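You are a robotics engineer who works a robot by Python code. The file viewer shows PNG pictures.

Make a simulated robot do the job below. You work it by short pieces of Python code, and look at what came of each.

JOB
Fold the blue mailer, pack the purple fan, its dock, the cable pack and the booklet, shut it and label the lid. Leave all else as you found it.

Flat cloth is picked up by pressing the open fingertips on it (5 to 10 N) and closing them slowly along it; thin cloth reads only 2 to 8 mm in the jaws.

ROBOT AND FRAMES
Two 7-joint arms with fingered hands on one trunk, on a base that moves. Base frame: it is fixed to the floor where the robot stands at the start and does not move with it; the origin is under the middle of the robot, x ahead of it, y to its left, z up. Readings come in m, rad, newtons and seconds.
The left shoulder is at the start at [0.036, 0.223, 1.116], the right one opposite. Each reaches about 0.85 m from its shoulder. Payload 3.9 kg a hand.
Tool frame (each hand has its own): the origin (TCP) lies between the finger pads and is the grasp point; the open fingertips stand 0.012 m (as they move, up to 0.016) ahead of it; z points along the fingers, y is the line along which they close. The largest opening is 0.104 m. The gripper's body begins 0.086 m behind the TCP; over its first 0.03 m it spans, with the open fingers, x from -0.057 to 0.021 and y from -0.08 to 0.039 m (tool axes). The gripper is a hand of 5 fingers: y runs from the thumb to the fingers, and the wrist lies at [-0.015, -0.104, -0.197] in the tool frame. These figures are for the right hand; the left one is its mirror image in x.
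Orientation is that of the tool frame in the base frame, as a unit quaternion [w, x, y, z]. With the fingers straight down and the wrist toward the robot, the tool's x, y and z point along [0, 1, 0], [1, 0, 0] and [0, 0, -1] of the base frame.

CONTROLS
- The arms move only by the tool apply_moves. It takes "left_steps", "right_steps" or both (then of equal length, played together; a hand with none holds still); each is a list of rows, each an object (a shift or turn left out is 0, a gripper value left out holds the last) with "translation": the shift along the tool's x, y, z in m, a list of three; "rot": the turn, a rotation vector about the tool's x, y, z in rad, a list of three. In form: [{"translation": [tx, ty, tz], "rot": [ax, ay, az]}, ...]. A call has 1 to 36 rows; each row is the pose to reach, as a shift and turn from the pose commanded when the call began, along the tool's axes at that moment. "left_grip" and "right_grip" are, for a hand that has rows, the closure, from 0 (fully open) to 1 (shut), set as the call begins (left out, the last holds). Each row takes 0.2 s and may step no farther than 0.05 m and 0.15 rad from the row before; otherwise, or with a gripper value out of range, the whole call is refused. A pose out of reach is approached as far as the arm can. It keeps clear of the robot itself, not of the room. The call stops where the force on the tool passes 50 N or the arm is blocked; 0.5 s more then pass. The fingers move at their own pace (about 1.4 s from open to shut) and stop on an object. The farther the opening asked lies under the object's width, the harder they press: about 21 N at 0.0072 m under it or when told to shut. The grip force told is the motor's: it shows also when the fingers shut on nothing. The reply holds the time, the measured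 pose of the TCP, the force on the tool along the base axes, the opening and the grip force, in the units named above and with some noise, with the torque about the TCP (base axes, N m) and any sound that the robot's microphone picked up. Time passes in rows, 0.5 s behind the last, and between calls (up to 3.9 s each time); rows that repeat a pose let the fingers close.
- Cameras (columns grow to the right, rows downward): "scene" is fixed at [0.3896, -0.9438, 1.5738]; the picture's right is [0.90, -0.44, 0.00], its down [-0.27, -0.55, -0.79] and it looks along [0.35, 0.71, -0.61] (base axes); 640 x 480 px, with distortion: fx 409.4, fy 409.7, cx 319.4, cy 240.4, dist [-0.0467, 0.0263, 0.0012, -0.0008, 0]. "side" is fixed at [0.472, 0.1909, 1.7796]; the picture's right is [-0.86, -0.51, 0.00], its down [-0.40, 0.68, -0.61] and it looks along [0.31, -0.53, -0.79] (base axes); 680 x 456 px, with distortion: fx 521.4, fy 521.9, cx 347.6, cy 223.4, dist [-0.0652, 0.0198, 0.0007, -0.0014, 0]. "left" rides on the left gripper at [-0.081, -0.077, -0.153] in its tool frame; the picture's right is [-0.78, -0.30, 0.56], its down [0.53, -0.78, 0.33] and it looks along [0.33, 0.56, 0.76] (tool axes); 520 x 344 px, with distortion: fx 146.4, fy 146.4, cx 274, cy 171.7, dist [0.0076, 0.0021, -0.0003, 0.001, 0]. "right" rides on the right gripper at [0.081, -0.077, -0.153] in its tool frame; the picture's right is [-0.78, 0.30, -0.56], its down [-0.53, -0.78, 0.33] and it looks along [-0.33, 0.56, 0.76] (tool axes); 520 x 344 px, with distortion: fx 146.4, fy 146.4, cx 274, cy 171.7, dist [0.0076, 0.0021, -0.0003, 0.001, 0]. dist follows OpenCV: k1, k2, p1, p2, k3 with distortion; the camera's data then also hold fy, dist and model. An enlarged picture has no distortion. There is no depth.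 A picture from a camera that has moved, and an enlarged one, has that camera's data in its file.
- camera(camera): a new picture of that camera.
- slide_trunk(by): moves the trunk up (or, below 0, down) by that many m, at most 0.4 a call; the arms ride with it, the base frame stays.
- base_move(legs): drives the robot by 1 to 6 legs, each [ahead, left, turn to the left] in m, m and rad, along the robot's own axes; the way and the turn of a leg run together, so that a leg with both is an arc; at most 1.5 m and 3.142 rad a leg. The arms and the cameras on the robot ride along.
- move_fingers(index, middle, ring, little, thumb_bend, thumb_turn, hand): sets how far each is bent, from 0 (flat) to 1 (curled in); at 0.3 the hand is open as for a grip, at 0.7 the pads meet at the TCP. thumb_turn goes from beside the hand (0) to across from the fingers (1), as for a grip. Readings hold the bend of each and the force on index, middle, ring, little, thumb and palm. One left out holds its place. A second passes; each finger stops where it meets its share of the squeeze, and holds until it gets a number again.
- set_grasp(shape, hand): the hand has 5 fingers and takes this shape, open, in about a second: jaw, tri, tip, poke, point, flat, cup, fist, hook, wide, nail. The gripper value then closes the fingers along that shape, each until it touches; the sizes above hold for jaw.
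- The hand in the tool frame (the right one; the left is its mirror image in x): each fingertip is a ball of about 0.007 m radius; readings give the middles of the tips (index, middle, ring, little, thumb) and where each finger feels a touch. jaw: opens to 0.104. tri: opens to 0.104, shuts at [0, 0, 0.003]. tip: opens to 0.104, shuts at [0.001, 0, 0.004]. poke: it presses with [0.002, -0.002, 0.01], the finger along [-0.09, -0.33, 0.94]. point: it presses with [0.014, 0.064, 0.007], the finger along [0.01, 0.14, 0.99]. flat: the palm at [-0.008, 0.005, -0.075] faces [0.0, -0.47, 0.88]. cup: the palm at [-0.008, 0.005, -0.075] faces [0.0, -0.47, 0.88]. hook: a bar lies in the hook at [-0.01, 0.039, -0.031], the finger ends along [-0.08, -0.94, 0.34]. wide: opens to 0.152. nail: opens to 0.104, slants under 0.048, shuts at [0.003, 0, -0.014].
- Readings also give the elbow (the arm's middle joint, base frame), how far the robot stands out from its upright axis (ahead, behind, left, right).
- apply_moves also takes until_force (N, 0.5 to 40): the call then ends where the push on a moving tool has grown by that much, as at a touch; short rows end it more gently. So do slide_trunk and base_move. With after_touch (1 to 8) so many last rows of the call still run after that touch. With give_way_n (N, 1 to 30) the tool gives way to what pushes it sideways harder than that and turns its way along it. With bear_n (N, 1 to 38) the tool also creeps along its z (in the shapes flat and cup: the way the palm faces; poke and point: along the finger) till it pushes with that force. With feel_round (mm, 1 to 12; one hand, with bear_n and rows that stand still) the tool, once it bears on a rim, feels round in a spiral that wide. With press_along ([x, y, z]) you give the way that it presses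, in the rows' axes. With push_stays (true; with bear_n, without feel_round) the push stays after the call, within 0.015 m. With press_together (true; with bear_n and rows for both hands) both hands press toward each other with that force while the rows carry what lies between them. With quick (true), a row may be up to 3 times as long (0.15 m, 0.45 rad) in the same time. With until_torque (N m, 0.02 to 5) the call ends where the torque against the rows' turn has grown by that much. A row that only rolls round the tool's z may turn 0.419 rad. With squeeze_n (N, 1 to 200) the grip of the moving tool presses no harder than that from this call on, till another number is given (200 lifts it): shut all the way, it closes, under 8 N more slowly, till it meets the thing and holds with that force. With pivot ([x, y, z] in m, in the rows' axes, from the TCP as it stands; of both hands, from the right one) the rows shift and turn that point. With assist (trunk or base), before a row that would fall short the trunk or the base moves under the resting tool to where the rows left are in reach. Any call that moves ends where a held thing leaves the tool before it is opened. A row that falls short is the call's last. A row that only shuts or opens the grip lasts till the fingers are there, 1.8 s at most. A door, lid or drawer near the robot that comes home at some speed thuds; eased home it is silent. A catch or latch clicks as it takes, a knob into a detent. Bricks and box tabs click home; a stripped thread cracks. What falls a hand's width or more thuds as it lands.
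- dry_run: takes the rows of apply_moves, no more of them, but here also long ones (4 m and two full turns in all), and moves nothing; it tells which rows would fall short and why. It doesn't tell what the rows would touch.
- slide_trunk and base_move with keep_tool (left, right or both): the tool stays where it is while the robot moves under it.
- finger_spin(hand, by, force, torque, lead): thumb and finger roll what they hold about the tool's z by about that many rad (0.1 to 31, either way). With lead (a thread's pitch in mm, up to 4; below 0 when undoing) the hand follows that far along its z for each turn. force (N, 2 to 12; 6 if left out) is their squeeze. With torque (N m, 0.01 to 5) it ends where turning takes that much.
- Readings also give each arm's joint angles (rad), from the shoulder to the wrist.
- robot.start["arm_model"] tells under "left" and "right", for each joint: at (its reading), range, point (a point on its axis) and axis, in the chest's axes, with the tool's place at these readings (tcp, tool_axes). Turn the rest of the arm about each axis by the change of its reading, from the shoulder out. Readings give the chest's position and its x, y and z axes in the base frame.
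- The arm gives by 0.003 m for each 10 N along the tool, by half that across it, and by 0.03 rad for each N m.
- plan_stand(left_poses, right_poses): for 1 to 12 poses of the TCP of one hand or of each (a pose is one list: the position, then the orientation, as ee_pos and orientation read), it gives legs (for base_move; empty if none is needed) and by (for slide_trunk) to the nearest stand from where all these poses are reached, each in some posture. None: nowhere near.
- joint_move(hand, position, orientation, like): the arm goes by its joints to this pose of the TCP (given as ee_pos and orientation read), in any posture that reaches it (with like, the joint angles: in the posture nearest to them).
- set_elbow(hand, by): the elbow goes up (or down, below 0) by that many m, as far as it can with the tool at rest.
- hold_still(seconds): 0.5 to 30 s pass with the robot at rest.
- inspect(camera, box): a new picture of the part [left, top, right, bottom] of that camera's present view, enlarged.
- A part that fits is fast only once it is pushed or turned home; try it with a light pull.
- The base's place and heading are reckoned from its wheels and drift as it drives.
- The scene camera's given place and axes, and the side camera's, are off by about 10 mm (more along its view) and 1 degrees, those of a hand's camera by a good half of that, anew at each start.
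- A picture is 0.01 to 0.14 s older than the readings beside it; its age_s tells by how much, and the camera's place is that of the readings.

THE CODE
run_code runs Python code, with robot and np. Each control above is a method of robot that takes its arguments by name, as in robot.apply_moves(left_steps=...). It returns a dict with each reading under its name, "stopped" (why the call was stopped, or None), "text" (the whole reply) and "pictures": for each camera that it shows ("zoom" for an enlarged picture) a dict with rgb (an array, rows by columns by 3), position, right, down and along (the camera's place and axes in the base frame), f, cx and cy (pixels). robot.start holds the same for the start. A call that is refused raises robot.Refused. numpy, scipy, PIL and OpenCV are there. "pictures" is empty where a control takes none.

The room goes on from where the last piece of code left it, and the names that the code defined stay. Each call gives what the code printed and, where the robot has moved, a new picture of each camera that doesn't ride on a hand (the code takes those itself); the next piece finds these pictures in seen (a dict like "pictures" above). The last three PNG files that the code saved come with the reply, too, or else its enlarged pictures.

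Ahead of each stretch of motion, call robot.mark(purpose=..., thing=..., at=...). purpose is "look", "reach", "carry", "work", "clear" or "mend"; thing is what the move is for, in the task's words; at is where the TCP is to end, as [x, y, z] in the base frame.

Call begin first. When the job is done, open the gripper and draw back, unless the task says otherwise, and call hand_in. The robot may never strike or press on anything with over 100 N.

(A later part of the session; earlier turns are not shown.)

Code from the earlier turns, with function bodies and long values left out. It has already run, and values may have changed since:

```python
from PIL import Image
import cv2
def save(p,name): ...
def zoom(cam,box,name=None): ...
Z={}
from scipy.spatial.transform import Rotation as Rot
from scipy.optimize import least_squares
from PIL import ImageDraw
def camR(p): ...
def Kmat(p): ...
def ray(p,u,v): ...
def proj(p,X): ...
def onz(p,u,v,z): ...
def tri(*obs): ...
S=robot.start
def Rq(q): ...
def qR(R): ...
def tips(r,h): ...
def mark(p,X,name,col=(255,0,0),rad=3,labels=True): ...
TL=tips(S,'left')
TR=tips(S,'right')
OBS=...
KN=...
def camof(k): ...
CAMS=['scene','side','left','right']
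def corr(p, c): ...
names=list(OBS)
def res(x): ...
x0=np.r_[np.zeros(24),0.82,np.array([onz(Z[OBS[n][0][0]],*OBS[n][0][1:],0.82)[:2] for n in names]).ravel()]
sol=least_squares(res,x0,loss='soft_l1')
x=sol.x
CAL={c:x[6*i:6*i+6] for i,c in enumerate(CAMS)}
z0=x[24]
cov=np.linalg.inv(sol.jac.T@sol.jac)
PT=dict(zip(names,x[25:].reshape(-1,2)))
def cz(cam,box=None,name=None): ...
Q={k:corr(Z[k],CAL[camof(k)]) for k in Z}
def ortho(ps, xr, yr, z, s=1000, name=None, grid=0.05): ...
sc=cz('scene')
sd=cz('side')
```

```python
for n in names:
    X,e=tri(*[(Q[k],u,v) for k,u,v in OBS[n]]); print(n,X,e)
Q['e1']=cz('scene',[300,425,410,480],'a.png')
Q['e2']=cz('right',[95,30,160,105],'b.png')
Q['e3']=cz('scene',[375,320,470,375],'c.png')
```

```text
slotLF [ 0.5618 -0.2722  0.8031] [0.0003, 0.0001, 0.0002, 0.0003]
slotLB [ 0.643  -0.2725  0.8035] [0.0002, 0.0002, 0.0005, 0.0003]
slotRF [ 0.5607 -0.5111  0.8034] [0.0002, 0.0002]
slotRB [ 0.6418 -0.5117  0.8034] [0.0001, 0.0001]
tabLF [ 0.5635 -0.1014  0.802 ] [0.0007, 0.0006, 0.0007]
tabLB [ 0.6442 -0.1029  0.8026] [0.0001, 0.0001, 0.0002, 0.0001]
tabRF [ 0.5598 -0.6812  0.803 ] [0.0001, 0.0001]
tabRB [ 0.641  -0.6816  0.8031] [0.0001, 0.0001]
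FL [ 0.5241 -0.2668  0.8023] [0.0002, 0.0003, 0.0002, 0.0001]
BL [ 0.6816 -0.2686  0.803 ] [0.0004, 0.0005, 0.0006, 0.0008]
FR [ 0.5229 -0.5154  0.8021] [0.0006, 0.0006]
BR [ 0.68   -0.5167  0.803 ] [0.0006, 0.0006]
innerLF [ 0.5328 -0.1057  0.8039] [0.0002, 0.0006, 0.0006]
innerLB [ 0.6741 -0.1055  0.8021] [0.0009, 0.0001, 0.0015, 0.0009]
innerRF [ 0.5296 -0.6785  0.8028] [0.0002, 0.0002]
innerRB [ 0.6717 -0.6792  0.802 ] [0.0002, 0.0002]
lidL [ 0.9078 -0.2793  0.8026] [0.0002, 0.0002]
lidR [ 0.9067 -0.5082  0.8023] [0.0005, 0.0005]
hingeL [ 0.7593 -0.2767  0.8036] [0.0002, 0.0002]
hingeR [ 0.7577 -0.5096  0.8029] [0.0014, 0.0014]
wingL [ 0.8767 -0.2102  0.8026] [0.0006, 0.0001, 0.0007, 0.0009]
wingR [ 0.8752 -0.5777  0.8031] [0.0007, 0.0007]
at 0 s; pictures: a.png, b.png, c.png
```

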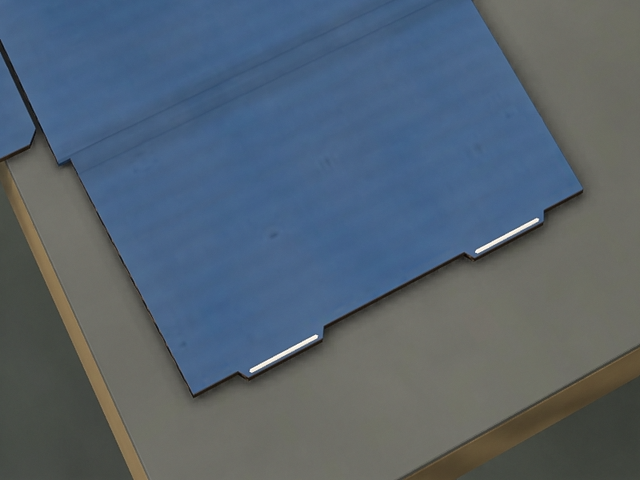

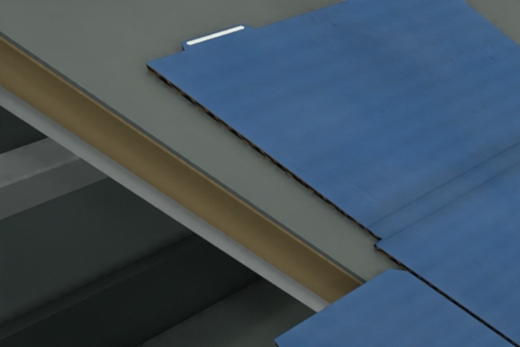

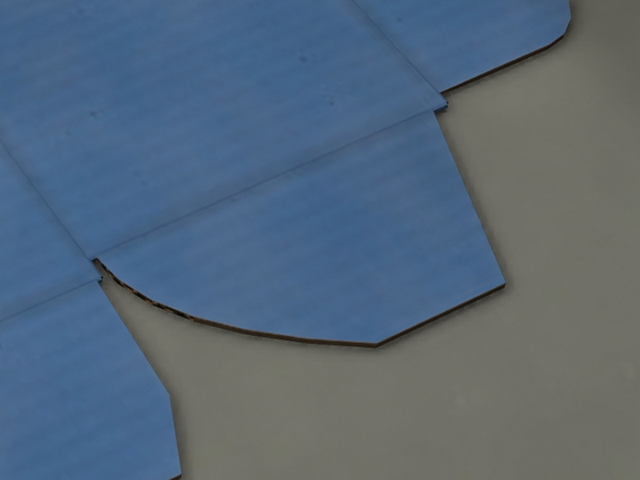

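```python
Q['i1']=cz('scene',[305,160,425,250],'a.png')
Q['i2']=cz('scene',[225,175,325,250],'b.png')
Q['i3']=cz('side',[215,366,350,456],'c.png')
```

```text
at 0 s; pictures: a.png, b.png, c.png
```

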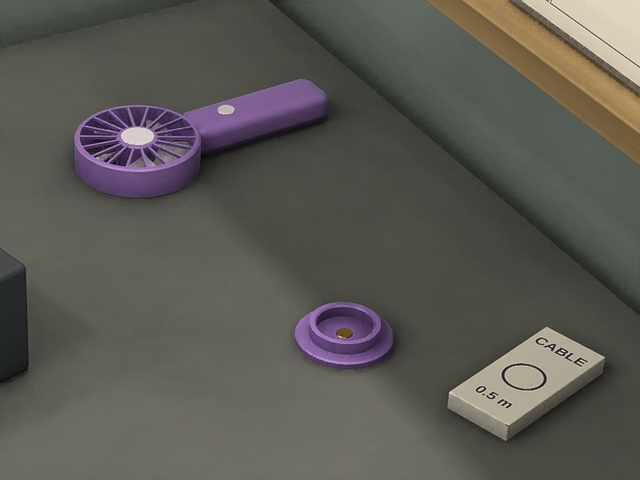

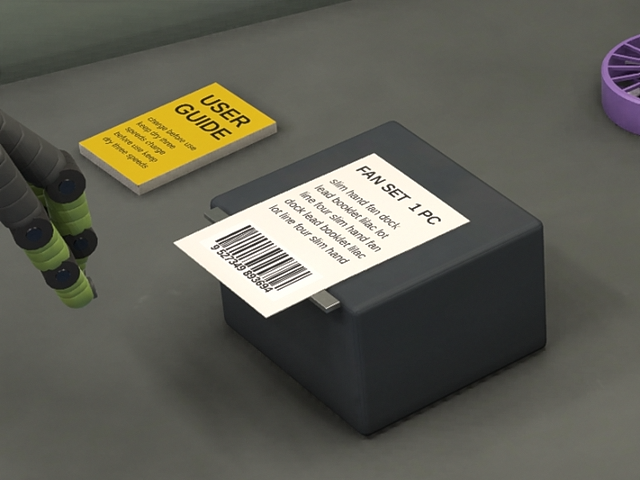

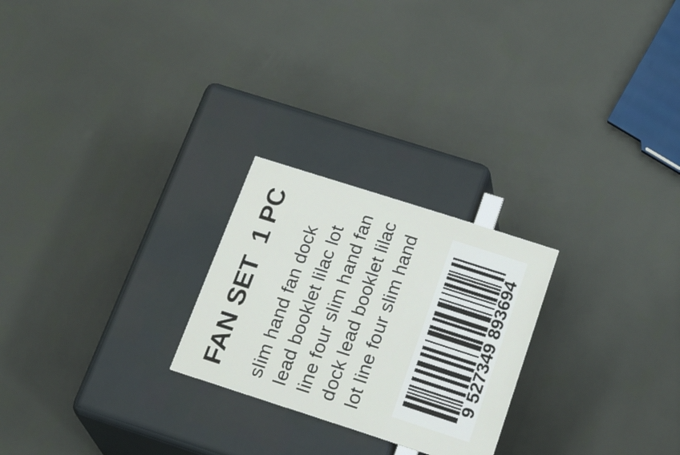

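```python
Q['i4']=cz('side',[55,376,175,456],'a.png')
Q['i5']=cz('side',[140,260,275,350],'b.png')
Q['i6']=cz('left',[190,50,300,190],'c.png')
```

```text
at 0 s; pictures: a.png, b.png, c.png
```

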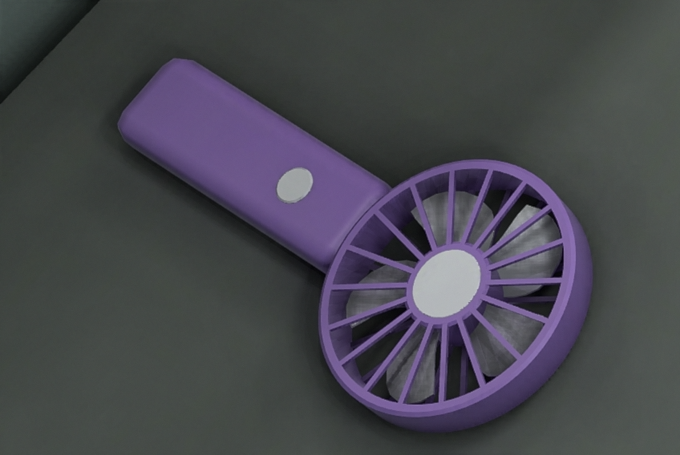

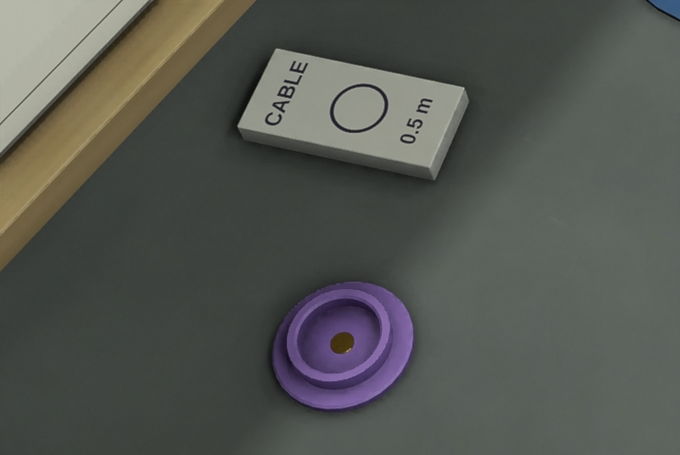

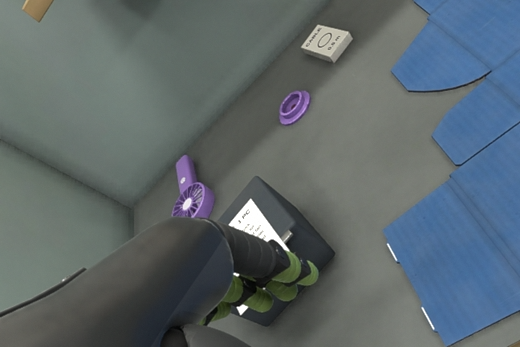

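```python
def T(*o): 
    X,e=tri(*[(Q[k] if isinstance(k,str) else k,u,v) for k,u,v in o]); return X,e
IT={}
for n,o in {'fanhub':(('i1',137,136),('i4',447,283)),'fanbtn':(('i1',226,110),('i4',295,185)),'fanend':(('i1',316,86),('i4',148,92)),
'dockpin':(('i1',344,333),('i5',342,342)),'docktop':(('i1',345,323),('i5',339,335)),
'cab_farL':(('i1',547,327),('i5',238,126)),'cab_farR':(('i1',605,358),('i5',276,49)),'cab_nearL':(('i1',449,392),('i5',429,167)),'cab_nearR':(('i1',507,427),('i5',465,87)),
'lab_farL':(('i2',374,153),('i3',170,370)),'lab_farR':(('i2',470,221),('i3',255,156)),'lab_nearR':(('i2',267,318),('i3',559,250)),
'disp_farR':(('i2',541,224),('i3',212,85)),'disp_farL':(('i2',394,122),('i3',76,408)),
'shelf_R':((sc,459,210),(sd,309,126)),'shelf_L':((sc,344,124),(sd,128,320)),'tabcorner':(('sd2',619,109),(sc,330,500))}.items():
    IT[n],e=T(*o); print(n,IT[n],e)
zl=IT['lab_nearR'][2]
print('lab nearL',onz(Q['i2'],173,243,zl))
for zz in (0.808,0.81):print('book',[onz(Q['i2'],u,v,zz) for u,v in [(79,142),(216,83),(276,122),(138,186)]])
print('book bottom',onz(Q['i2'],138,195,0.8),'disp bottom',onz(Q['i2'],366,435,0.8),onz(Q['i2'],546,345,0.8),onz(Q['i2'],223,322,0.8))
print('cable bottom',onz(Q['i1'],506,441,0.8))
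print('board top',T((sc,542,62),(sd,207,-2)), 'board botR',T((sc,454,196),(sd,288,135)))
# hand outline in tool frame (left hand), from planes
RL=Rq(S['left_orientation']);pL=np.array(S['left_ee_pos'])
def ony(p,u,v,y):
    o,r=ray(p,u,v); return o+r*(y-o[1])/r[1]
for n,(u,v,y) in {'iMCP':(368,148,-.078),'iPIP':(418,237,-.082),'iDIP':(445,274,-.082),'itip':(459,291,-.0757),'inail':(479,297,-.0757),'tbase':(205,155,-.072),'tMCP':(185,245,-.07),'tIP':(172,327,-.077),'ttip':(165,360,-.0697),'tnail':(148,377,-.0697),'cam':(35,100,-.15),'back':(335,65,-.055),'back2':(190,-5,-.055)}.items():
    print(n,(ony(Q['sc_L'],u,v,y)-pL)@RL)
```

```text
fanhub [0.9512 0.1492 0.8226] [0.0002, 0.0002]
fanbtn [1.0194 0.1519 0.8225] [0.0002, 0.0002]
fanend [1.0903 0.1548 0.8202] [0.0007, 0.0007]
dockpin [ 0.9709 -0.0796  0.806 ] [0.0003, 0.0003]
docktop [ 0.9708 -0.0795  0.8131] [0.0, 0.0]
cab_farL [ 1.075  -0.1353  0.8122] [0.0, 0.0]
cab_farR [ 1.0875 -0.1747  0.8118] [0.0001, 0.0001]
cab_nearL [ 0.9894 -0.1615  0.8123] [0.0003, 0.0003]
cab_nearR [ 1.0013 -0.2017  0.8118] [0.0007, 0.0007]
lab_farL [0.7426 0.0661 0.876 ] [0.0002, 0.0002]
lab_farR [ 0.7609 -0.0078  0.876 ] [0.0001, 0.0001]
lab_nearR [ 0.6501 -0.0352  0.8751] [0.0002, 0.0002]
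disp_farR [ 0.7909 -0.0216  0.8734] [0.0002, 0.0002]
disp_farL [0.7634 0.0917 0.8731] [0.0003, 0.0003]
shelf_R [ 0.9383 -0.4461  1.0897] [0.0004, 0.0004]
shelf_L [0.9405 0.0497 1.086 ] [0.0004, 0.0004]
tabcorner [ 0.5056 -0.7186  0.8058] [0.003, 0.003]
lab nearL [0.6316 0.0392 0.8751]
book [array([0.6412, 0.2468, 0.808 ]), array([0.7269, 0.2704, 0.808 ]), array([0.7425, 0.2176, 0.808 ]), array([0.6562, 0.1919, 0.808 ])]
book [array([0.6405, 0.2437, 0.81  ]), array([0.726 , 0.2672, 0.81  ]), array([0.7416, 0.2146, 0.81  ]), array([0.6555, 0.1889, 0.81  ])]
book bottom [0.6565 0.1957 0.8   ] disp bottom [ 0.6888 -0.0439  0.8   ] [ 0.7929 -0.019   0.8   ] [0.6588 0.0696 0.8   ]
cable bottom [ 1.0025 -0.2005  0.8   ]
board top (array([ 1.1031, -0.4057,  1.3441]), [0.0082, 0.0082]) board botR (array([ 0.96  , -0.403 ,  1.0915]), [0.0011, 0.0011])
iMCP [-0.0084  0.0324 -0.0755]
iPIP [-0.0124  0.0446 -0.0325]
iDIP [-0.0124  0.0526 -0.0119]
itip [-0.0061  0.0584  0.0025]
inail [-0.0061  0.0661  0.0081]
tbase [-0.0026 -0.027  -0.0863]
tMCP [-0.0006 -0.0417 -0.0483]
tIP [-0.0077 -0.0544 -0.018 ]
ttip [-0.0005 -0.0595  0.0015]
tnail [-0.0005 -0.0674  0.0072]
cam [-0.0806 -0.0838 -0.1699]
back [ 0.0146  0.0298 -0.1008]
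back2 [ 0.0146 -0.0174 -0.1435]
at 0 s; pictures: none, as the robot has not moved
```

```python
AM=S['arm_model']
def rv(v): return Rot.from_rotvec(np.array(v,float)).as_matrix()
def rx(d): return rv([np.radians(d),0,0])
def ry(d): return rv([0,np.radians(d),0])
def rz(d): return rv([0,0,np.radians(d)])
R0=np.array([[0,1,0],[1,0,0],[0,0,-1.]]).T
def ori(yaw=0,pitch=0,roll=0):
    # pitch lifts the fingers forward, roll swings them to the left, then yaw about the vertical
    return rz(yaw)@rx(roll)@ry(-pitch)@R0
def _rod(a,t):
    c,s=np.cos(t),np.sin(t);K=np.array([[0,-a[2],a[1]],[a[2],0,-a[0]],[-a[1],a[0],0]]);return np.eye(3)+s*K+(1-c)*K@K
AMn={h:{k:np.array(v,float) for k,v in AM[h].items()} for h in AM}
for h in AMn: AMn[h]['axis']/=np.linalg.norm(AMn[h]['axis'],axis=1)[:,None]
def fk(h,q,chest):
    m=AMn[h];R=chest[1].copy();t=chest[0].copy();pts=[];ax=[]
    for i in range(7):
        pts.append(R@m['point'][i]+t);ax.append(R@m['axis'][i])
        Ri=_rod(m['axis'][i],q[i]-m['at'][i]);t=t+R@(m['point'][i]-Ri@m['point'][i]);R=R@Ri
    return R@m['tcp']+t,R@m['tool_axes'].T,np.array(pts),np.array(ax)
def chest_of(r): return np.array(r['chest position']),np.array(r['chest axes']).T
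def chest_at(x,y,hd=0,dz=0):
    c=chest_of(S); return np.array([x,y,dz])+rz(hd)@c[0],rz(hd)@c[1]
def ik(h,p,R,chest,q0,it=60,center=0.0):
    lo,hi=AMn[h]['range'].T;q=np.array(q0,float).copy();mid=(lo+hi)/2
    for k in range(it):
        P,Rm,pts,ax=fk(h,q,chest);e=np.r_[p-P,0.3*Rot.from_matrix(R@Rm.T).as_rotvec()]
        if np.linalg.norm(e)<3e-4 and (center==0 or k>it-15): break
        J=np.r_[np.cross(ax,P-pts).T,0.3*ax.T];free=np.ones(7)
        for _ in range(2):
            Jf=J*free;Ji=Jf.T@np.linalg.inv(Jf@Jf.T+2e-4*np.eye(6));dq=Ji@e
            if center and k<it-15: dq+=(np.eye(7)-Ji@Jf)@(-center*((q-mid)/(hi-mid))**5)*free
            bl=((q<=lo+1e-6)&(dq<0))|((q>=hi-1e-6)&(dq>0))
            if not bl.any(): break
            free=free*(~bl)
        q=np.clip(q+dq*min(1,0.4/max(1e-9,np.abs(dq).max())),lo,hi)
    return q,np.linalg.norm(e)
def margin(h,q): lo,hi=AMn[h]['range'].T; return float(np.minimum(q-lo,hi-q).min())
def sols(h,p,R,chest,n=14,seed=0):
    rng=np.random.default_rng(seed);lo,hi=AMn[h]['range'].T;out=[]
    for i in range(n):
        q,e=ik(h,np.array(p),R,chest,lo+(hi-lo)*(0.15+0.7*rng.random(7)),center=0.5)
        if e<2e-3 and not any(np.abs(q-o).max()<0.5 for o in out): out.append(q)
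    return sorted(out,key=lambda q:-margin(h,q))
for h in('left','right'):
    P,Rm,pts,ax=fk(h,S[h+'_joint angles'],chest_of(S));print(P,S[h+'_ee_pos'],pts[[1,3,5]],np.linalg.norm(pts[3]-pts[1]),np.linalg.norm(pts[5]-pts[3]))
FT={'right':np.array([0.006,0.059,0.003]),'left':np.array([-0.006,0.059,0.003])}
Rup=ori(0,0,0); Rup=ry(90)@ori(0,0,90)@rx(19)   # palm up, pointing left
print(Rup)
key={'R1':('right',[0.685,-0.50,0.812],Rup),'R2':('right',[0.60,-0.50,0.865],ori(0,0,55)@rx(19)),'R3':('right',[0.41,-0.45,0.785],ori(45,60)),'R4':('right',[0.48,-0.62,0.785],ori(30,60)),
'R5':('right',[0.54,-0.53,0.94],ori(90,0)),'R6':('right',[0.54,-0.46,0.83],ori(90,0)),'L1':('left',[0.565,-0.35,0.81],ori(-20,0))}
for st in [(0.05,-0.39),(0.15,-0.39)]:
  print('stand',st)
  for k,(h,tp,R) in key.items():
    ch=chest_at(*st);ss=sols(h,np.array(tp)-R@FT[h],R,ch)
    for q in ss[:3]: print(' ',k,q.round(2),round(margin(h,q),2),fk(h,q,ch)[2][3].round(2))
    if not ss: print(' ',k,'none')
```

```text
[ 0.5003 -0.0668  0.9493] [0.5011, -0.0694, 0.949] [[ 0.0359  0.2244  1.1155]
 [ 0.3067  0.1549  0.9434]
 [ 0.3959 -0.0516  1.1465]] 0.3282558619677494 0.3030310877735167
[ 0.3896 -0.4268  0.9275] [0.3893, -0.4318, 0.9259] [[ 0.0359 -0.2217  1.1156]
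 [ 0.0358 -0.5023  1.2859]
 [ 0.2852 -0.4419  1.1248]] 0.32822857090306473 0.3029798536900894
[[ 1.      0.     -0.    ]
 [ 0.      0.3256  0.9455]
 [ 0.     -0.9455  0.3256]]
stand (0.05, -0.39)
  R1 [ 1.37  0.1   2.11  0.26  2.28  1.75 -2.07] 0.23 [ 0.39 -0.66  1.01]
  R1 [ 1.18  0.25 -0.33  0.26  1.64 -1.65  1.31] 0.23 [ 0.38 -0.69  0.99]
  R1 [ 1.27  0.33 -1.28  0.26 -0.57  1.55 -1.9 ] 0.22 [ 0.38 -0.7   1.  ]
  R2 [ 0.81  0.86 -0.76  1.66  1.75 -0.94  0.52] 0.85 [ 0.24 -0.85  0.96]
  R2 [ 0.73  0.8  -0.61  1.66 -1.48  1.03 -2.61] 0.4 [ 0.24 -0.84  0.93]
  R2 [-1.04  2.48  0.4   1.66  0.76  0.53  2.18] 0.09 [ 0.33 -0.81  1.21]
  R3 [-0.37  0.38 -0.21  1.87 -0.71  0.59  0.92] 0.64 [-0.03 -0.73  0.83]
  R3 [ 0.21  0.94 -1.21  1.87  0.95  0.71 -0.41] 0.64 [ 0.12 -0.87  0.91]
  R3 [-0.39  0.03  0.09  1.87  1.94 -0.91 -1.9 ] 0.43 [-0.05 -0.62  0.82]
  R4 [ 0.2   1.14 -1.12  1.72  1.08  0.92 -0.23] 0.8 [ 0.11 -0.9   0.96]
  R4 [-0.32  0.34  0.17  1.72 -0.72  0.72  1.08] 0.75 [-0.02 -0.73  0.83]
  R4 [-0.21  0.01  0.49  1.72  1.93 -1.03 -1.78] 0.41 [ 0.01 -0.63  0.8 ]
  R5 [ 1.7   0.9  -1.56  1.53 -1.01  1.25  2.12] 0.76 [ 0.31 -0.86  1.13]
  R5 [ 1.41  0.85 -1.12  1.53  1.91 -1.43 -0.92] 0.57 [ 0.31 -0.85  1.07]
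  R5 [-0.87  2.43  0.68  1.53 -0.36  0.95  1.72] 0.13 [ 0.31 -0.82  1.25]
  R6 [ 1.48  0.75 -1.56  1.53 -1.18  1.03  2.17] 0.83 [ 0.33 -0.82  1.07]
  R6 [ 1.17  0.69 -1.08  1.53  1.68 -1.28 -0.9 ] 0.73 [ 0.32 -0.81  1.  ]
  R6 [-1.15  2.57  0.75  1.53 -0.41  0.68  1.74] 0.0 [ 0.36 -0.78  1.19]
  L1 [ 0.76  0.47 -0.86  2.04  0.46 -1.53  0.67] 0.48 [ 0.28 -0.03  0.89]
  L1 [ 1.5   0.65 -1.74  2.04 -2.43  1.13 -1.88] 0.43 [0.35 0.02 1.07]
stand (0.15, -0.39)
  R1 [ 1.02  0.8  -1.17  1.22 -0.63  1.15 -1.68] 0.86 [ 0.38 -0.83  0.98]
  R1 [ 0.7   0.56 -0.44  1.22  1.94 -1.44  1.69] 0.56 [ 0.36 -0.78  0.89]
  R1 [ 1.68  0.68 -2.42  1.22 -2.73 -1.09  0.86] 0.13 [ 0.45 -0.81  1.11]
  R2 [ 0.75  1.18 -0.93  2.05  1.79 -0.65  0.62] 0.47 [ 0.28 -0.91  1.01]
  R2 [ 0.33  0.86 -0.3   2.05  1.53 -1.06  0.67] 0.47 [ 0.26 -0.86  0.91]
  R2 [ 0.4   0.97 -0.45  2.05 -1.54  0.93 -2.47] 0.47 [ 0.26 -0.88  0.94]
  R3 [-0.02  1.   -1.24  1.99  0.89  0.84 -0.57] 0.53 [ 0.17 -0.88  0.92]
  R3 [-0.68  0.39 -0.18  1.99 -0.58  0.69  0.67] 0.48 [-0.01 -0.73  0.88]
  R3 [-0.68 -0.04  0.14  1.99  2.02 -1.04 -2.07] 0.36 [-0.03 -0.6   0.87]
  R4 [-0.04  1.24 -1.14  1.85  1.06  1.12 -0.37] 0.66 [ 0.18 -0.92  0.99]
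  R4 [-0.59  0.21  0.32  1.85 -0.73  0.89  1.04] 0.56 [-0.   -0.69  0.86]
  R4 [-0.46 -0.07  0.58  1.85  2.05 -1.16 -1.86] 0.33 [ 0.03 -0.6   0.83]
  R5 [ 1.28  1.08 -1.01  1.96  1.92 -1.36 -0.74] 0.55 [ 0.35 -0.89  1.06]
  R5 [ 1.69  1.14 -1.53  1.96 -1.07  1.17  2.31] 0.55 [ 0.34 -0.9   1.12]
  R5 [-0.83  2.11  0.83  1.96  2.39 -0.91 -1.07] 0.32 [ 0.34 -0.88  1.22]
  R6 [ 1.43  0.96 -1.56  1.96 -1.35  0.93  2.43] 0.55 [ 0.39 -0.87  1.07]
  R6 [ 1.03  0.89 -1.05  1.96  1.61 -1.19 -0.68] 0.55 [ 0.37 -0.86  0.99]
  R6 [-0.97  2.48  0.57  1.96 -0.46  0.41  1.81] 0.09 [ 0.42 -0.8   1.23]
  L1 [ 0.46  0.4  -0.77  2.36  0.25 -1.75  0.63] 0.15 [ 0.31 -0.05  0.83]
  L1 [ 1.44  0.68 -1.78  2.36 -2.59  1.36 -1.66] 0.15 [0.45 0.02 1.05]
at 0 s; pictures: none, as the robot has not moved
```

```python
ST={'r':S}; LOG=[]
def keep(r):
    ST['r']=r; LOG.append({k:v for k,v in r.items() if k not in('pictures','text')}); return r
def pose(h): r=ST['r']; return np.array(r[h+'_ee_pos']),Rq(r[h+'_orientation'])
def brief(r,hs=('left','right')):
    print('t',r['t'],'stopped:',r['stopped'])
    for h in hs:
        print(' ',h,'pos',r[h+'_ee_pos'],'F',r[h+'_force'],'T',r[h+'_ft_torque'],'w',r[h+'_gripper_width'],'g',r[h+'_grasp_force'],'ff',r[h+'_finger forces'],'q',np.round(r[h+'_joint angles'],2).tolist())
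    known=set(S.keys())
    for k in r:
        if k not in known: print('  ',k,r[k])
    for l in r['text'].split('\n'):
        if ':' not in l or l.split(':')[0] not in r: print('  >',l)
robot.mark(purpose='reach',thing='blue mailer',at=[0.57,-0.48,0.95])
r=keep(robot.base_move(legs=[[0.07,-0.41,0]])); print(r['text'])
```

```text
t: 3.3
left_ee_pos: [0.5741, -0.4728, 0.9493]
left_orientation: [-0.001, 0.704, 0.71, 0.001]
left_force: [0.6, 0.1, -0.3]
left_ft_torque: [0.01, 0.02, -0.02]
left_gripper_width: 0.1035
left_grasp_force: 0.0
left_shape: jaw
left_bend: [0.3, 0.3, 0.3, 0.3, 0.3, 0.97]
left_finger forces: [0.0, 0.0, 0.0, 0.1, 0.0, 0.0]
left_fingertips: [[-0.0061, 0.0591, 0.0025], [0.0116, 0.0588, 0.004], [0.0283, 0.0604, -0.0004], [0.043, 0.0566, -0.0187], [-0.0005, -0.0589, 0.0024]]
left_joint angles: [1.051, -0.173, -0.77, 1.66, 0.11, -2.004, 0.827]
left_elbow: [0.3779, -0.2502, 0.9421]
right_ee_pos: [0.4661, -0.834, 0.9262]
right_orientation: [-0.001, 0.705, 0.709, 0.0]
right_force: [-0.4, 0.6, 0.0]
right_ft_torque: [0.04, 0.05, 0.04]
right_gripper_width: 0.1038
right_grasp_force: 0.1
right_shape: jaw
right_bend: [0.3, 0.3, 0.3, 0.3, 0.3, 0.97]
right_finger forces: [0.0, 0.0, 0.1, 0.0, 0.0, 0.1]
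right_fingertips: [[0.0058, 0.058, 0.0026], [-0.0112, 0.0593, 0.0043], [-0.0278, 0.0591, 0.0003], [-0.0425, 0.0568, -0.019], [-0.0007, -0.0589, 0.0019]]
right_joint angles: [0.194, 2.142, -0.492, 2.159, 1.433, -0.407, 0.696]
right_elbow: [0.1113, -0.9095, 1.2866]
trunk travel left (down, up): [-0.235, 0.157]
robot x, y, heading: [0.0725, -0.4057, 0.009]
stands out: [0.577, 0.401, 0.283, 0.581]
chest position: [0.07, -0.4087, 1.1197]
chest axes: [[0.9959, 0.0082, -0.0899], [-0.008, 1.0, 0.003], [0.09, -0.0022, 0.9959]]
at 3 s; pictures: scene, side
```

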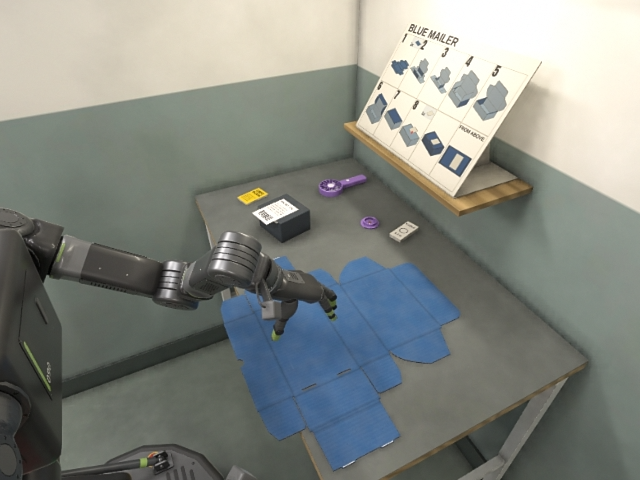

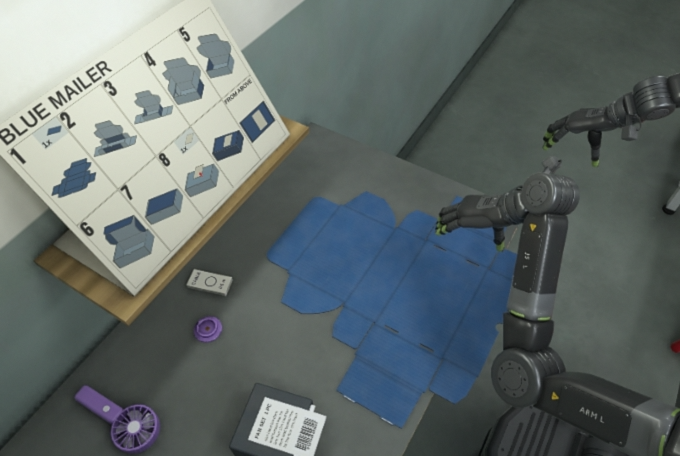

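```python
r=ST['r'];TL=tips(r,'left');TR=tips(r,'right')
Q['d1']=cz('scene',[255,275,355,350]); mark(Q['d1'],TL,'a.png')
Q['d2']=cz('side',[520,105,635,182]); mark(Q['d2'],TR,'b.png')
Q['d3']=cz('side',[415,185,530,262]); mark(Q['d3'],TL,'c.png')
```

```text
at 3 s; pictures: a.png, b.png, c.png
```

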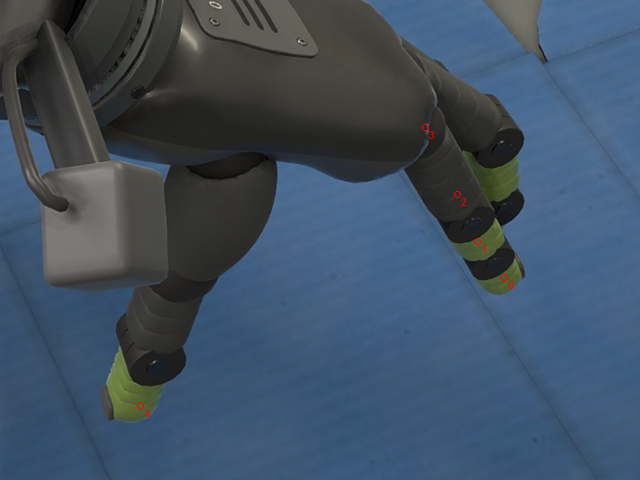

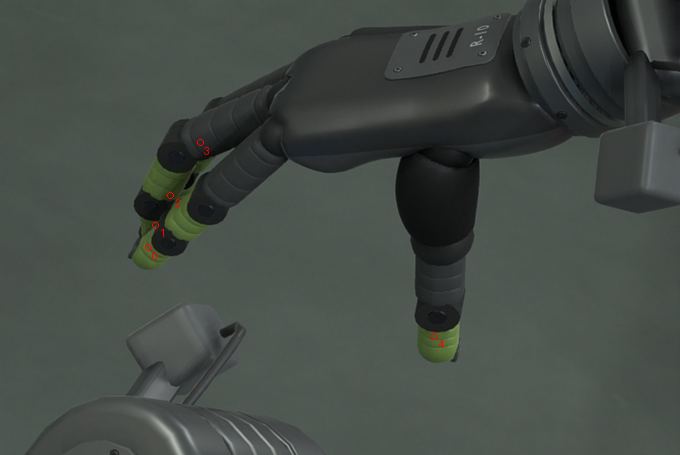

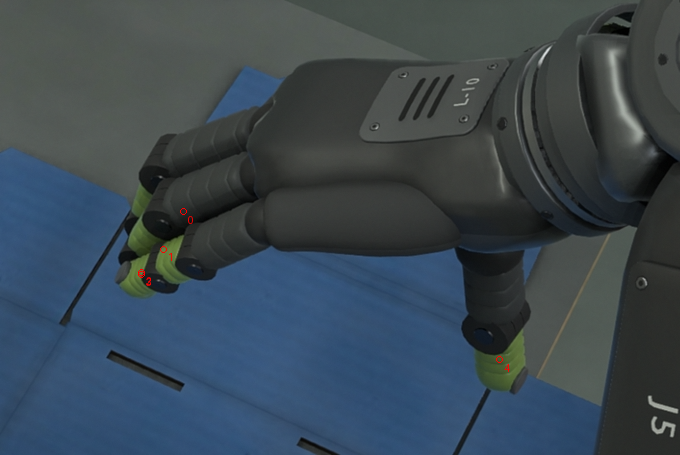

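```python
hl=cz('left');hr=cz('right')
ortho([hl],(0.42,1.0),(-0.74,-0.06),z0,1200,'a.png')
hr2=cz('right',[90,0,330,160])
ortho([hr,hr2],(0.42,1.0),(-0.74,-0.06),z0,1200,'b.png')
save(hr2,'c.png')
```

```text
at 3 s; pictures: a.png, b.png, c.png
```

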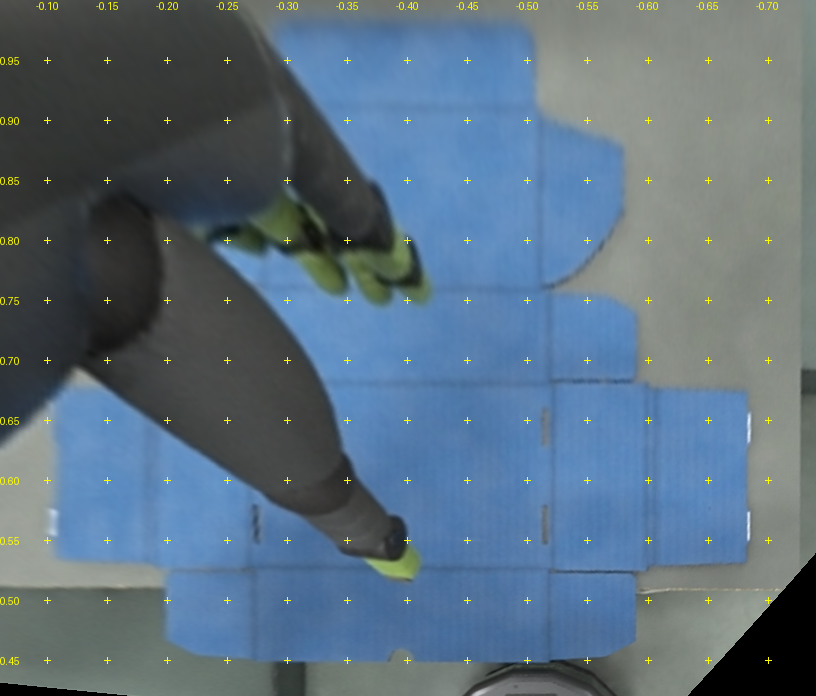

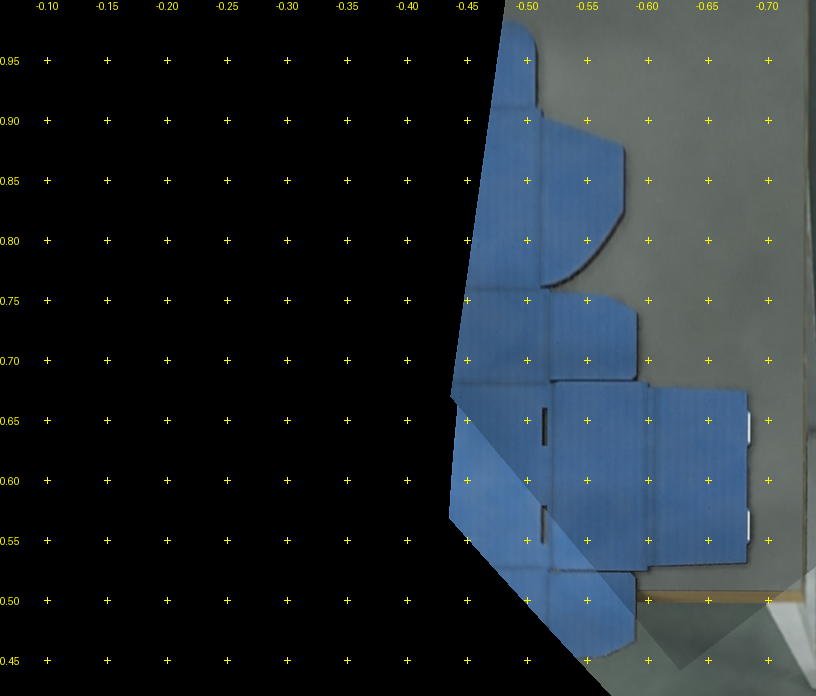

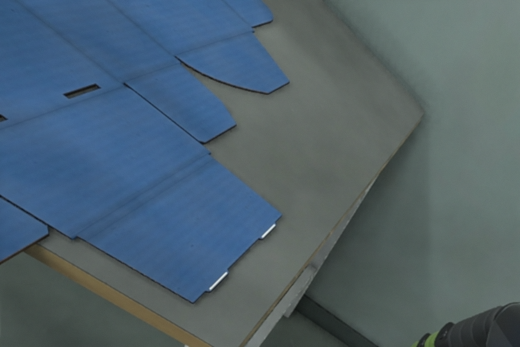

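```python
from scipy.spatial.transform import Slerp
from scipy.ndimage import gaussian_filter1d
DR={'t':np.array([0.002,-0.002,0.]),'a':0.0}
def cz(cam,box=None,name=None):
    if box is None: p=robot.camera(camera=cam)['pictures'][cam]
    else: p=zoom(cam,box)
    if name: save(p,name)
    q=corr(p,CAL[cam])
    if cam[0]=='s':
        Rz=rz(DR['a']);q['position']=Rz@q['position']+DR['t']
        for k in('right','down','along'): q[k]=Rz@q[k]
    return q
def dense(W,blend=0.0,n=400):
    P=np.array([w[0] for w in W],float);Rs=Rot.from_matrix(np.array([w[1] for w in W]))
    d=np.maximum(np.linalg.norm(np.diff(P,axis=0),axis=1),0.25*(Rs[:-1].inv()*Rs[1:]).magnitude())+1e-6
    s=np.r_[0,np.cumsum(d)];u=np.linspace(0,s[-1],n)
    Pd=np.stack([np.interp(u,s,P[:,i]) for i in range(3)],1);q=Slerp(s,Rs)(np.clip(u,0,s[-1])).as_quat()
    for i in range(1,n):
        if q[i]@q[i-1]<0:q[i]*=-1
    if blend>0:
        sg=min(blend/(s[-1]/n),n/5);A=np.c_[Pd,q];E=np.r_[2*A[0]-A[:0:-1],A,2*A[-1]-A[-2::-1]]
        A=gaussian_filter1d(E,sg,axis=0)[n-1:2*n-1];Pd=A[:,:3];q=A[:,3:]/np.linalg.norm(A[:,3:],axis=1)[:,None]
    return Pd,Rot.from_quat(q)
def cost(D,v,w): return np.r_[0,np.cumsum(np.maximum(np.linalg.norm(np.diff(D[0],axis=0),axis=1)/v,(D[1][:-1].inv()*D[1][1:]).magnitude()/w)+1e-9)]
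def prof(n,ease):
    sp=np.ones(n)
    if ease and n>=4: sp[0]=sp[-1]=0.45; sp[1]=sp[-2]=0.85
    return np.cumsum(sp)/sp.sum(),sp.sum()
def plan(v=0.04,w=0.135,blend=0.02,ease=True,**Ws):
    D={h:dense([pose(h)]+list(W),blend) for h,W in Ws.items()};C={h:cost(D[h],v,w) for h in D};need=max(c[-1] for c in C.values())
    n=1
    while prof(n,ease)[1]<need:n+=1
    f=prof(n,ease)[0];out={}
    for h in D:
        idx=np.interp(f*C[h][-1],C[h],np.arange(len(C[h])));ar=np.arange(len(C[h]))
        P=np.stack([np.interp(idx,ar,D[h][0][:,i]) for i in range(3)],1);Rs=Slerp(ar,D[h][1])(np.clip(idx,0,ar[-1])).as_matrix()
        out[h]=list(zip(P,Rs))
    return out
def rows(h,path,start=None):
    p0,Rs=start or pose(h)
    return [{'translation':(Rs.T@(p-p0)).tolist(),'rot':Rot.from_matrix(Rs.T@R).as_rotvec().tolist()} for p,R in path]
def dry(pl):
    n=len(next(iter(pl.values())));k=int(np.ceil(n/36))
    r=robot.dry_run(**{h+'_steps':rows(h,pl[h][::-1][::k][::-1]) for h in pl});print(n,'rows:',r['text'])
def run(pl,hold=0,show=True,**kw):
    n=len(next(iter(pl.values())));pl={h:pl[h]+[pl[h][-1]]*hold for h in pl};n+=hold
    k=int(np.ceil(n/36));m=int(np.ceil(n/k))
    for i in range(k):
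        r=keep(robot.apply_moves(**{h+'_steps':rows(h,pl[h][i*m:(i+1)*m]) for h in pl},**kw))
        if r['stopped']: break
    if show:
        brief(r)
        for h in pl:
            p,R=pose(h);print('  err',h,((p-pl[h][-1][0])*1000).round(1),'mm',np.degrees(Rot.from_matrix(R@pl[h][-1][1].T).as_rotvec()).round(1),'deg')
    return r
def mk(purpose,thing,at): robot.mark(purpose=purpose,thing=thing,at=[round(float(a),3) for a in at])
def ftips(h): return np.array(ST['r'][h+'_fingertips'])
def at_tip(P,R,t): return (np.array(P,float)-R@np.array(t),R)
OPEN={'right':np.array(S['right_fingertips']),'left':np.array(S['left_fingertips'])}
BC=np.array([0.6035,-0.3945,0.803]);A_=0.0775;B_=0.1255
def front_pose(al,R,Y=-0.04,rho=0.056,off=0.0105):
    a=np.radians(al);d=np.array([-np.cos(a),0,np.sin(a)]);n=np.array([-np.sin(a),0,-np.cos(a)])
    tp=OPEN['right'][:4]@R.T;C=BC+[-A_,Y,0];p=C+rho*d+off*n-tp[1]
    return (p-n*(((p+tp-C)@n).min()-off),R)
Rf=ori(20,50)
pf0=(front_pose(0,Rf)[0]+[0,0,-0.017],Rf)
Rh=ori(-25,0)
WL=[(BC+[0.02,0.015,0.075],Rh),(BC+[0.02,0.015,0.026],Rh)]
WR=[([0.36,-0.70,0.83],ori(20,30)),(pf0[0]+[-0.075,-0.06,-0.003],Rf),(pf0[0]+[-0.04,-0.005,-0.003],Rf),pf0]
pl=plan(left=WL,right=WR);dry(pl)
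for p,R in pl['right']: print(p.round(3),(p+R@OPEN['right'][1]).round(3))
```

```text
15 rows: every row is in reach
left fingertips at the last pose, as now bent (base frame): [[0.673, -0.408, 0.826], [0.681, -0.393, 0.825], [0.689, -0.378, 0.829], [0.693, -0.363, 0.848], [0.569, -0.353, 0.827]]
right fingertips at the last pose, as now bent (base frame): [[0.462, -0.417, 0.763], [0.469, -0.433, 0.763], [0.472, -0.45, 0.766], [0.462, -0.469, 0.777], [0.392, -0.449, 0.674]]
[ 0.457 -0.822  0.918] [ 0.517 -0.831  0.916]
[ 0.439 -0.8    0.902] [ 0.499 -0.805  0.905]
[ 0.418 -0.773  0.883] [ 0.478 -0.775  0.892]
[ 0.397 -0.747  0.864] [ 0.456 -0.745  0.879]
[ 0.377 -0.721  0.845] [ 0.433 -0.715  0.866]
[ 0.362 -0.691  0.825] [ 0.416 -0.684  0.852]
[ 0.358 -0.658  0.806] [ 0.411 -0.651  0.836]
[ 0.357 -0.624  0.788] [ 0.408 -0.618  0.82 ]
[ 0.356 -0.591  0.769] [ 0.404 -0.585  0.804]
[ 0.355 -0.557  0.75 ] [ 0.401 -0.552  0.788]
[ 0.354 -0.523  0.731] [ 0.398 -0.519  0.772]
[ 0.361 -0.488  0.718] [ 0.404 -0.485  0.761]
[ 0.382 -0.456  0.717] [ 0.424 -0.453  0.76 ]
[ 0.41  -0.441  0.719] [ 0.453 -0.438  0.761]
[ 0.427 -0.438  0.72 ] [ 0.47  -0.435  0.762]
at 3 s; pictures: scene, side
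```

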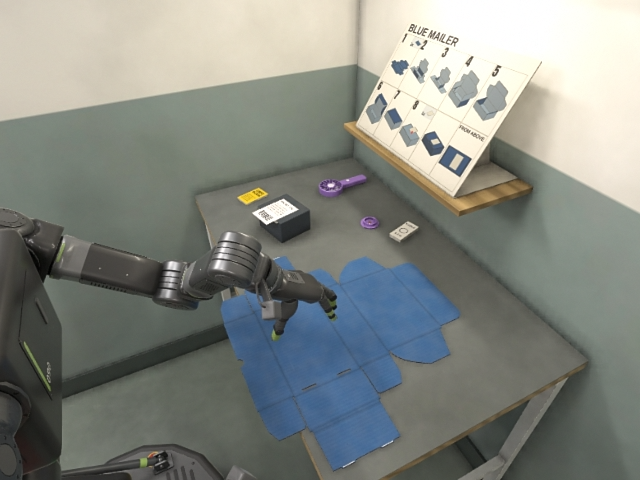

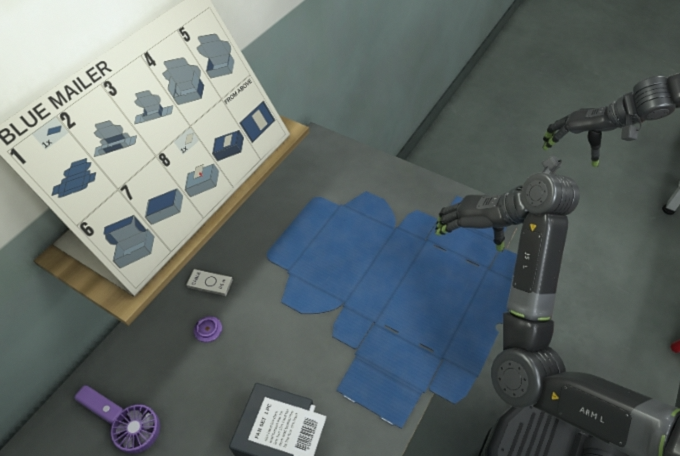

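```python
mk('reach','blue mailer: floor panel (left), front wall (right)',WL[-1][0])
r=run(pl,left_grip=0.47)
print(r['left_fingertips'],tips(r,'left'),r['left_elbow'],r['right_elbow'])
cz('scene',[160,220,440,430],'a.png');cz('right',None,'b.png')
```

```text
t 7.7 stopped: None
  left pos [0.6207, -0.3783, 0.8292] F [0.1, -0.7, -0.1] T [-0.02, 0.01, 0.0] w 0.055 g 0.1 ff [0.0, 0.0, 0.0, 0.1, 0.0, 0.0] q [0.95, 0.29, -0.86, 1.66, 0.56, -1.41, 0.47]
  right pos [0.4291, -0.4363, 0.7213] F [-0.3, 0.9, -0.1] T [0.0, 0.01, 0.05] w 0.1038 g 0.1 ff [0.0, 0.3, 0.0, 0.0, 0.1, 0.1] q [0.72, 0.61, -1.93, 1.98, -1.16, -1.4, 1.9]
   left joints allow a turn about the tool's z of [2.094, -1.222]
   right joints allow a turn about the tool's z of [2.618, -4.887]
  err left [-2.8  1.2  0.2] mm [ 0.   0.2 -0.2] deg
  err right [1.8 1.8 1.5] mm [-0.1  0.  -0.1] deg
[[-0.0062, 0.035, 0.0043], [0.0111, 0.0348, 0.0029], [0.027, 0.0353, 0.0002], [0.0427, 0.0383, -0.0128], [-0.0001, -0.0362, 0.0033]] [[ 0.6497 -0.3988  0.8248]
 [ 0.6569 -0.383   0.8262]
 [ 0.6641 -0.3689  0.8289]
 [ 0.6736 -0.3559  0.8419]
 [ 0.5879 -0.363   0.826 ]] [0.3527, -0.1006, 0.9182] [0.2704, -0.7998, 0.8843]
at 8 s; pictures: scene, side, a.png, b.png
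```

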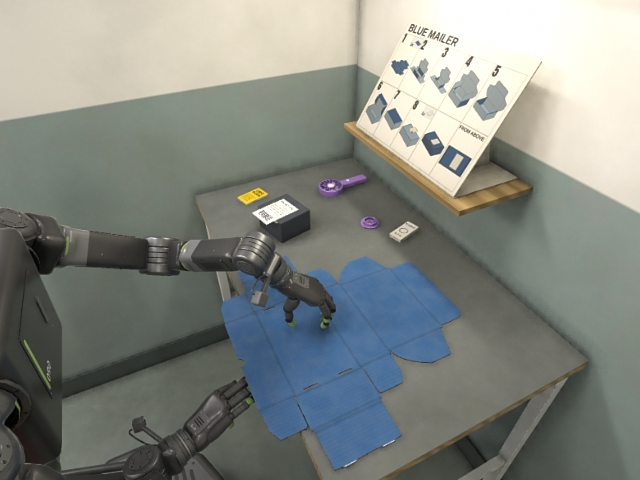

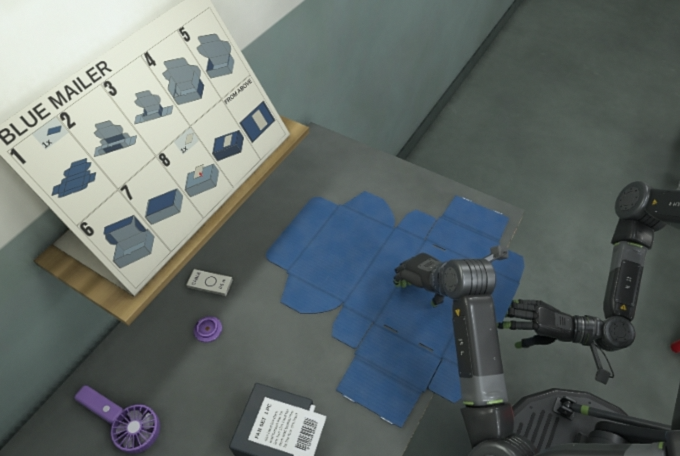

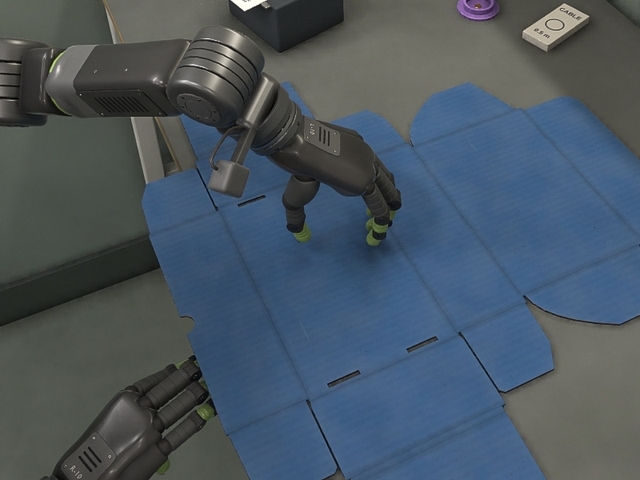

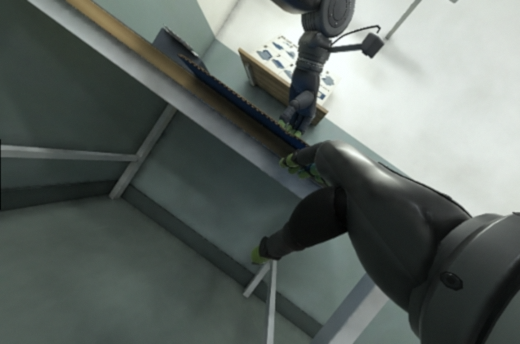

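```python
def press(h,N,dz=0.0,n=3,stay=True,**kw):
    st=[{'translation':[0,0,dz]}]*n
    r=keep(robot.apply_moves(**{h+'_steps':st},bear_n=N,push_stays=stay,**kw));brief(r,(h,));return r
mk('work','hold the mailer down',BC+[0.02,0.015,0.011])
r=press('left',12,0.013)
print(r['left_fingertips'],tips(r,'left'))
```

```text
t 8.8 stopped: None
  left pos [0.6225, -0.3785, 0.8134] F [-0.3, 2.0, 14.1] T [-0.04, 0.12, 0.04] w 0.0548 g 0.0 ff [5.8, 0.7, 0.0, 0.0, 8.2, 0.0] q [0.92, 0.29, -0.87, 1.63, 0.54, -1.37, 0.46]
   left_mean force [-0.49, 0.98, 12.36]
   left_still pressing with 12
   left_touch [[-0.0101, 0.0366, 0.0127], [0.0077, 0.033, 0.0121], None, None, [-0.0042, -0.0411, 0.0112]]
   right_mean force [-0.11, -0.07, -0.28]
   left joints allow a turn about the tool's z of [1.92, -1.396]
[[-0.0053, 0.0343, 0.0044], [0.011, 0.0342, 0.004], [0.027, 0.0353, 0.0002], [0.0427, 0.0383, -0.0128], [-0.0001, -0.0362, 0.0033]] [[ 0.6513 -0.3979  0.8092]
 [ 0.6581 -0.383   0.8095]
 [ 0.6659 -0.369   0.8132]
 [ 0.6753 -0.356   0.8261]
 [ 0.5897 -0.3633  0.81  ]]
at 9 s; pictures: scene, side
```

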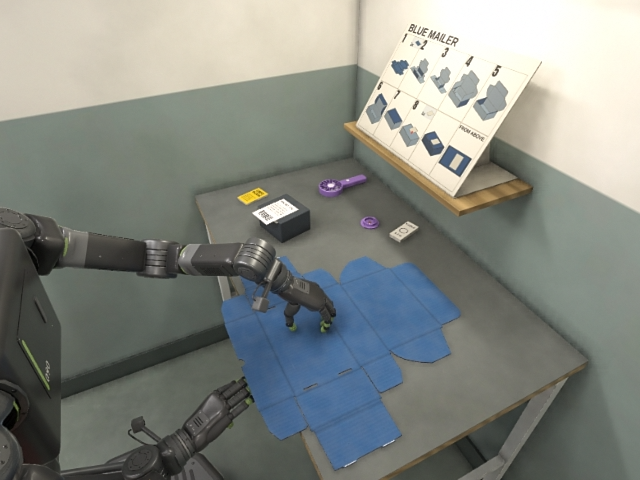

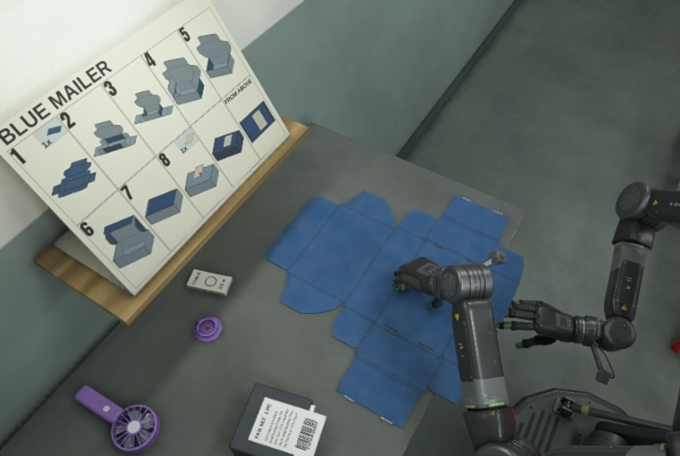

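```python
W=[front_pose(a,Rf) for a in range(0,111,10)]
pl=plan(right=W,v=0.014,blend=0.004)
mk('work','fold the front wall up',W[-1][0])
r=run(pl,hold=2)
Q['f1']=cz('scene',[200,270,370,440],'a.png');Q['f2']=cz('side',[400,220,580,420],'b.png');Q['f3']=cz('right',None,'c.png')
```

```text
t 12.2 stopped: None
  left pos [0.6224, -0.3805, 0.816] F [3.4, -2.8, 14.0] T [0.1, 0.23, 0.06] w 0.0541 g 0.0 ff [0.0, 3.0, 0.1, 0.1, 10.3, 0.1] q [0.92, 0.29, -0.86, 1.63, 0.55, -1.37, 0.46]
  right pos [0.4893, -0.4423, 0.8161] F [-3.4, 0.2, -1.5] T [0.0, -0.12, -0.03] w 0.1042 g 0.1 ff [0.0, 0.1, 3.4, 0.1, 0.0, 0.0] q [0.93, 0.7, -1.82, 2.19, -0.89, -1.31, 1.76]
   left_mean force [2.38, -1.09, 11.18]
   left_still pressing with 12
   left_touch [None, [0.0101, 0.0328, 0.0118], None, None, [-0.0044, -0.0371, 0.012]]
   right_mean force [-3.93, -0.04, -1.45]
   right_touch [None, None, [-0.0308, 0.0662, 0.0058], None, None]
   right joints allow a turn about the tool's z of [2.094, -2.094]
  err right [-1.7 -4.2 -1. ] mm [ 0.1 -0.3  0. ] deg
at 12 s; pictures: scene, side, a.png, b.png, c.png
```

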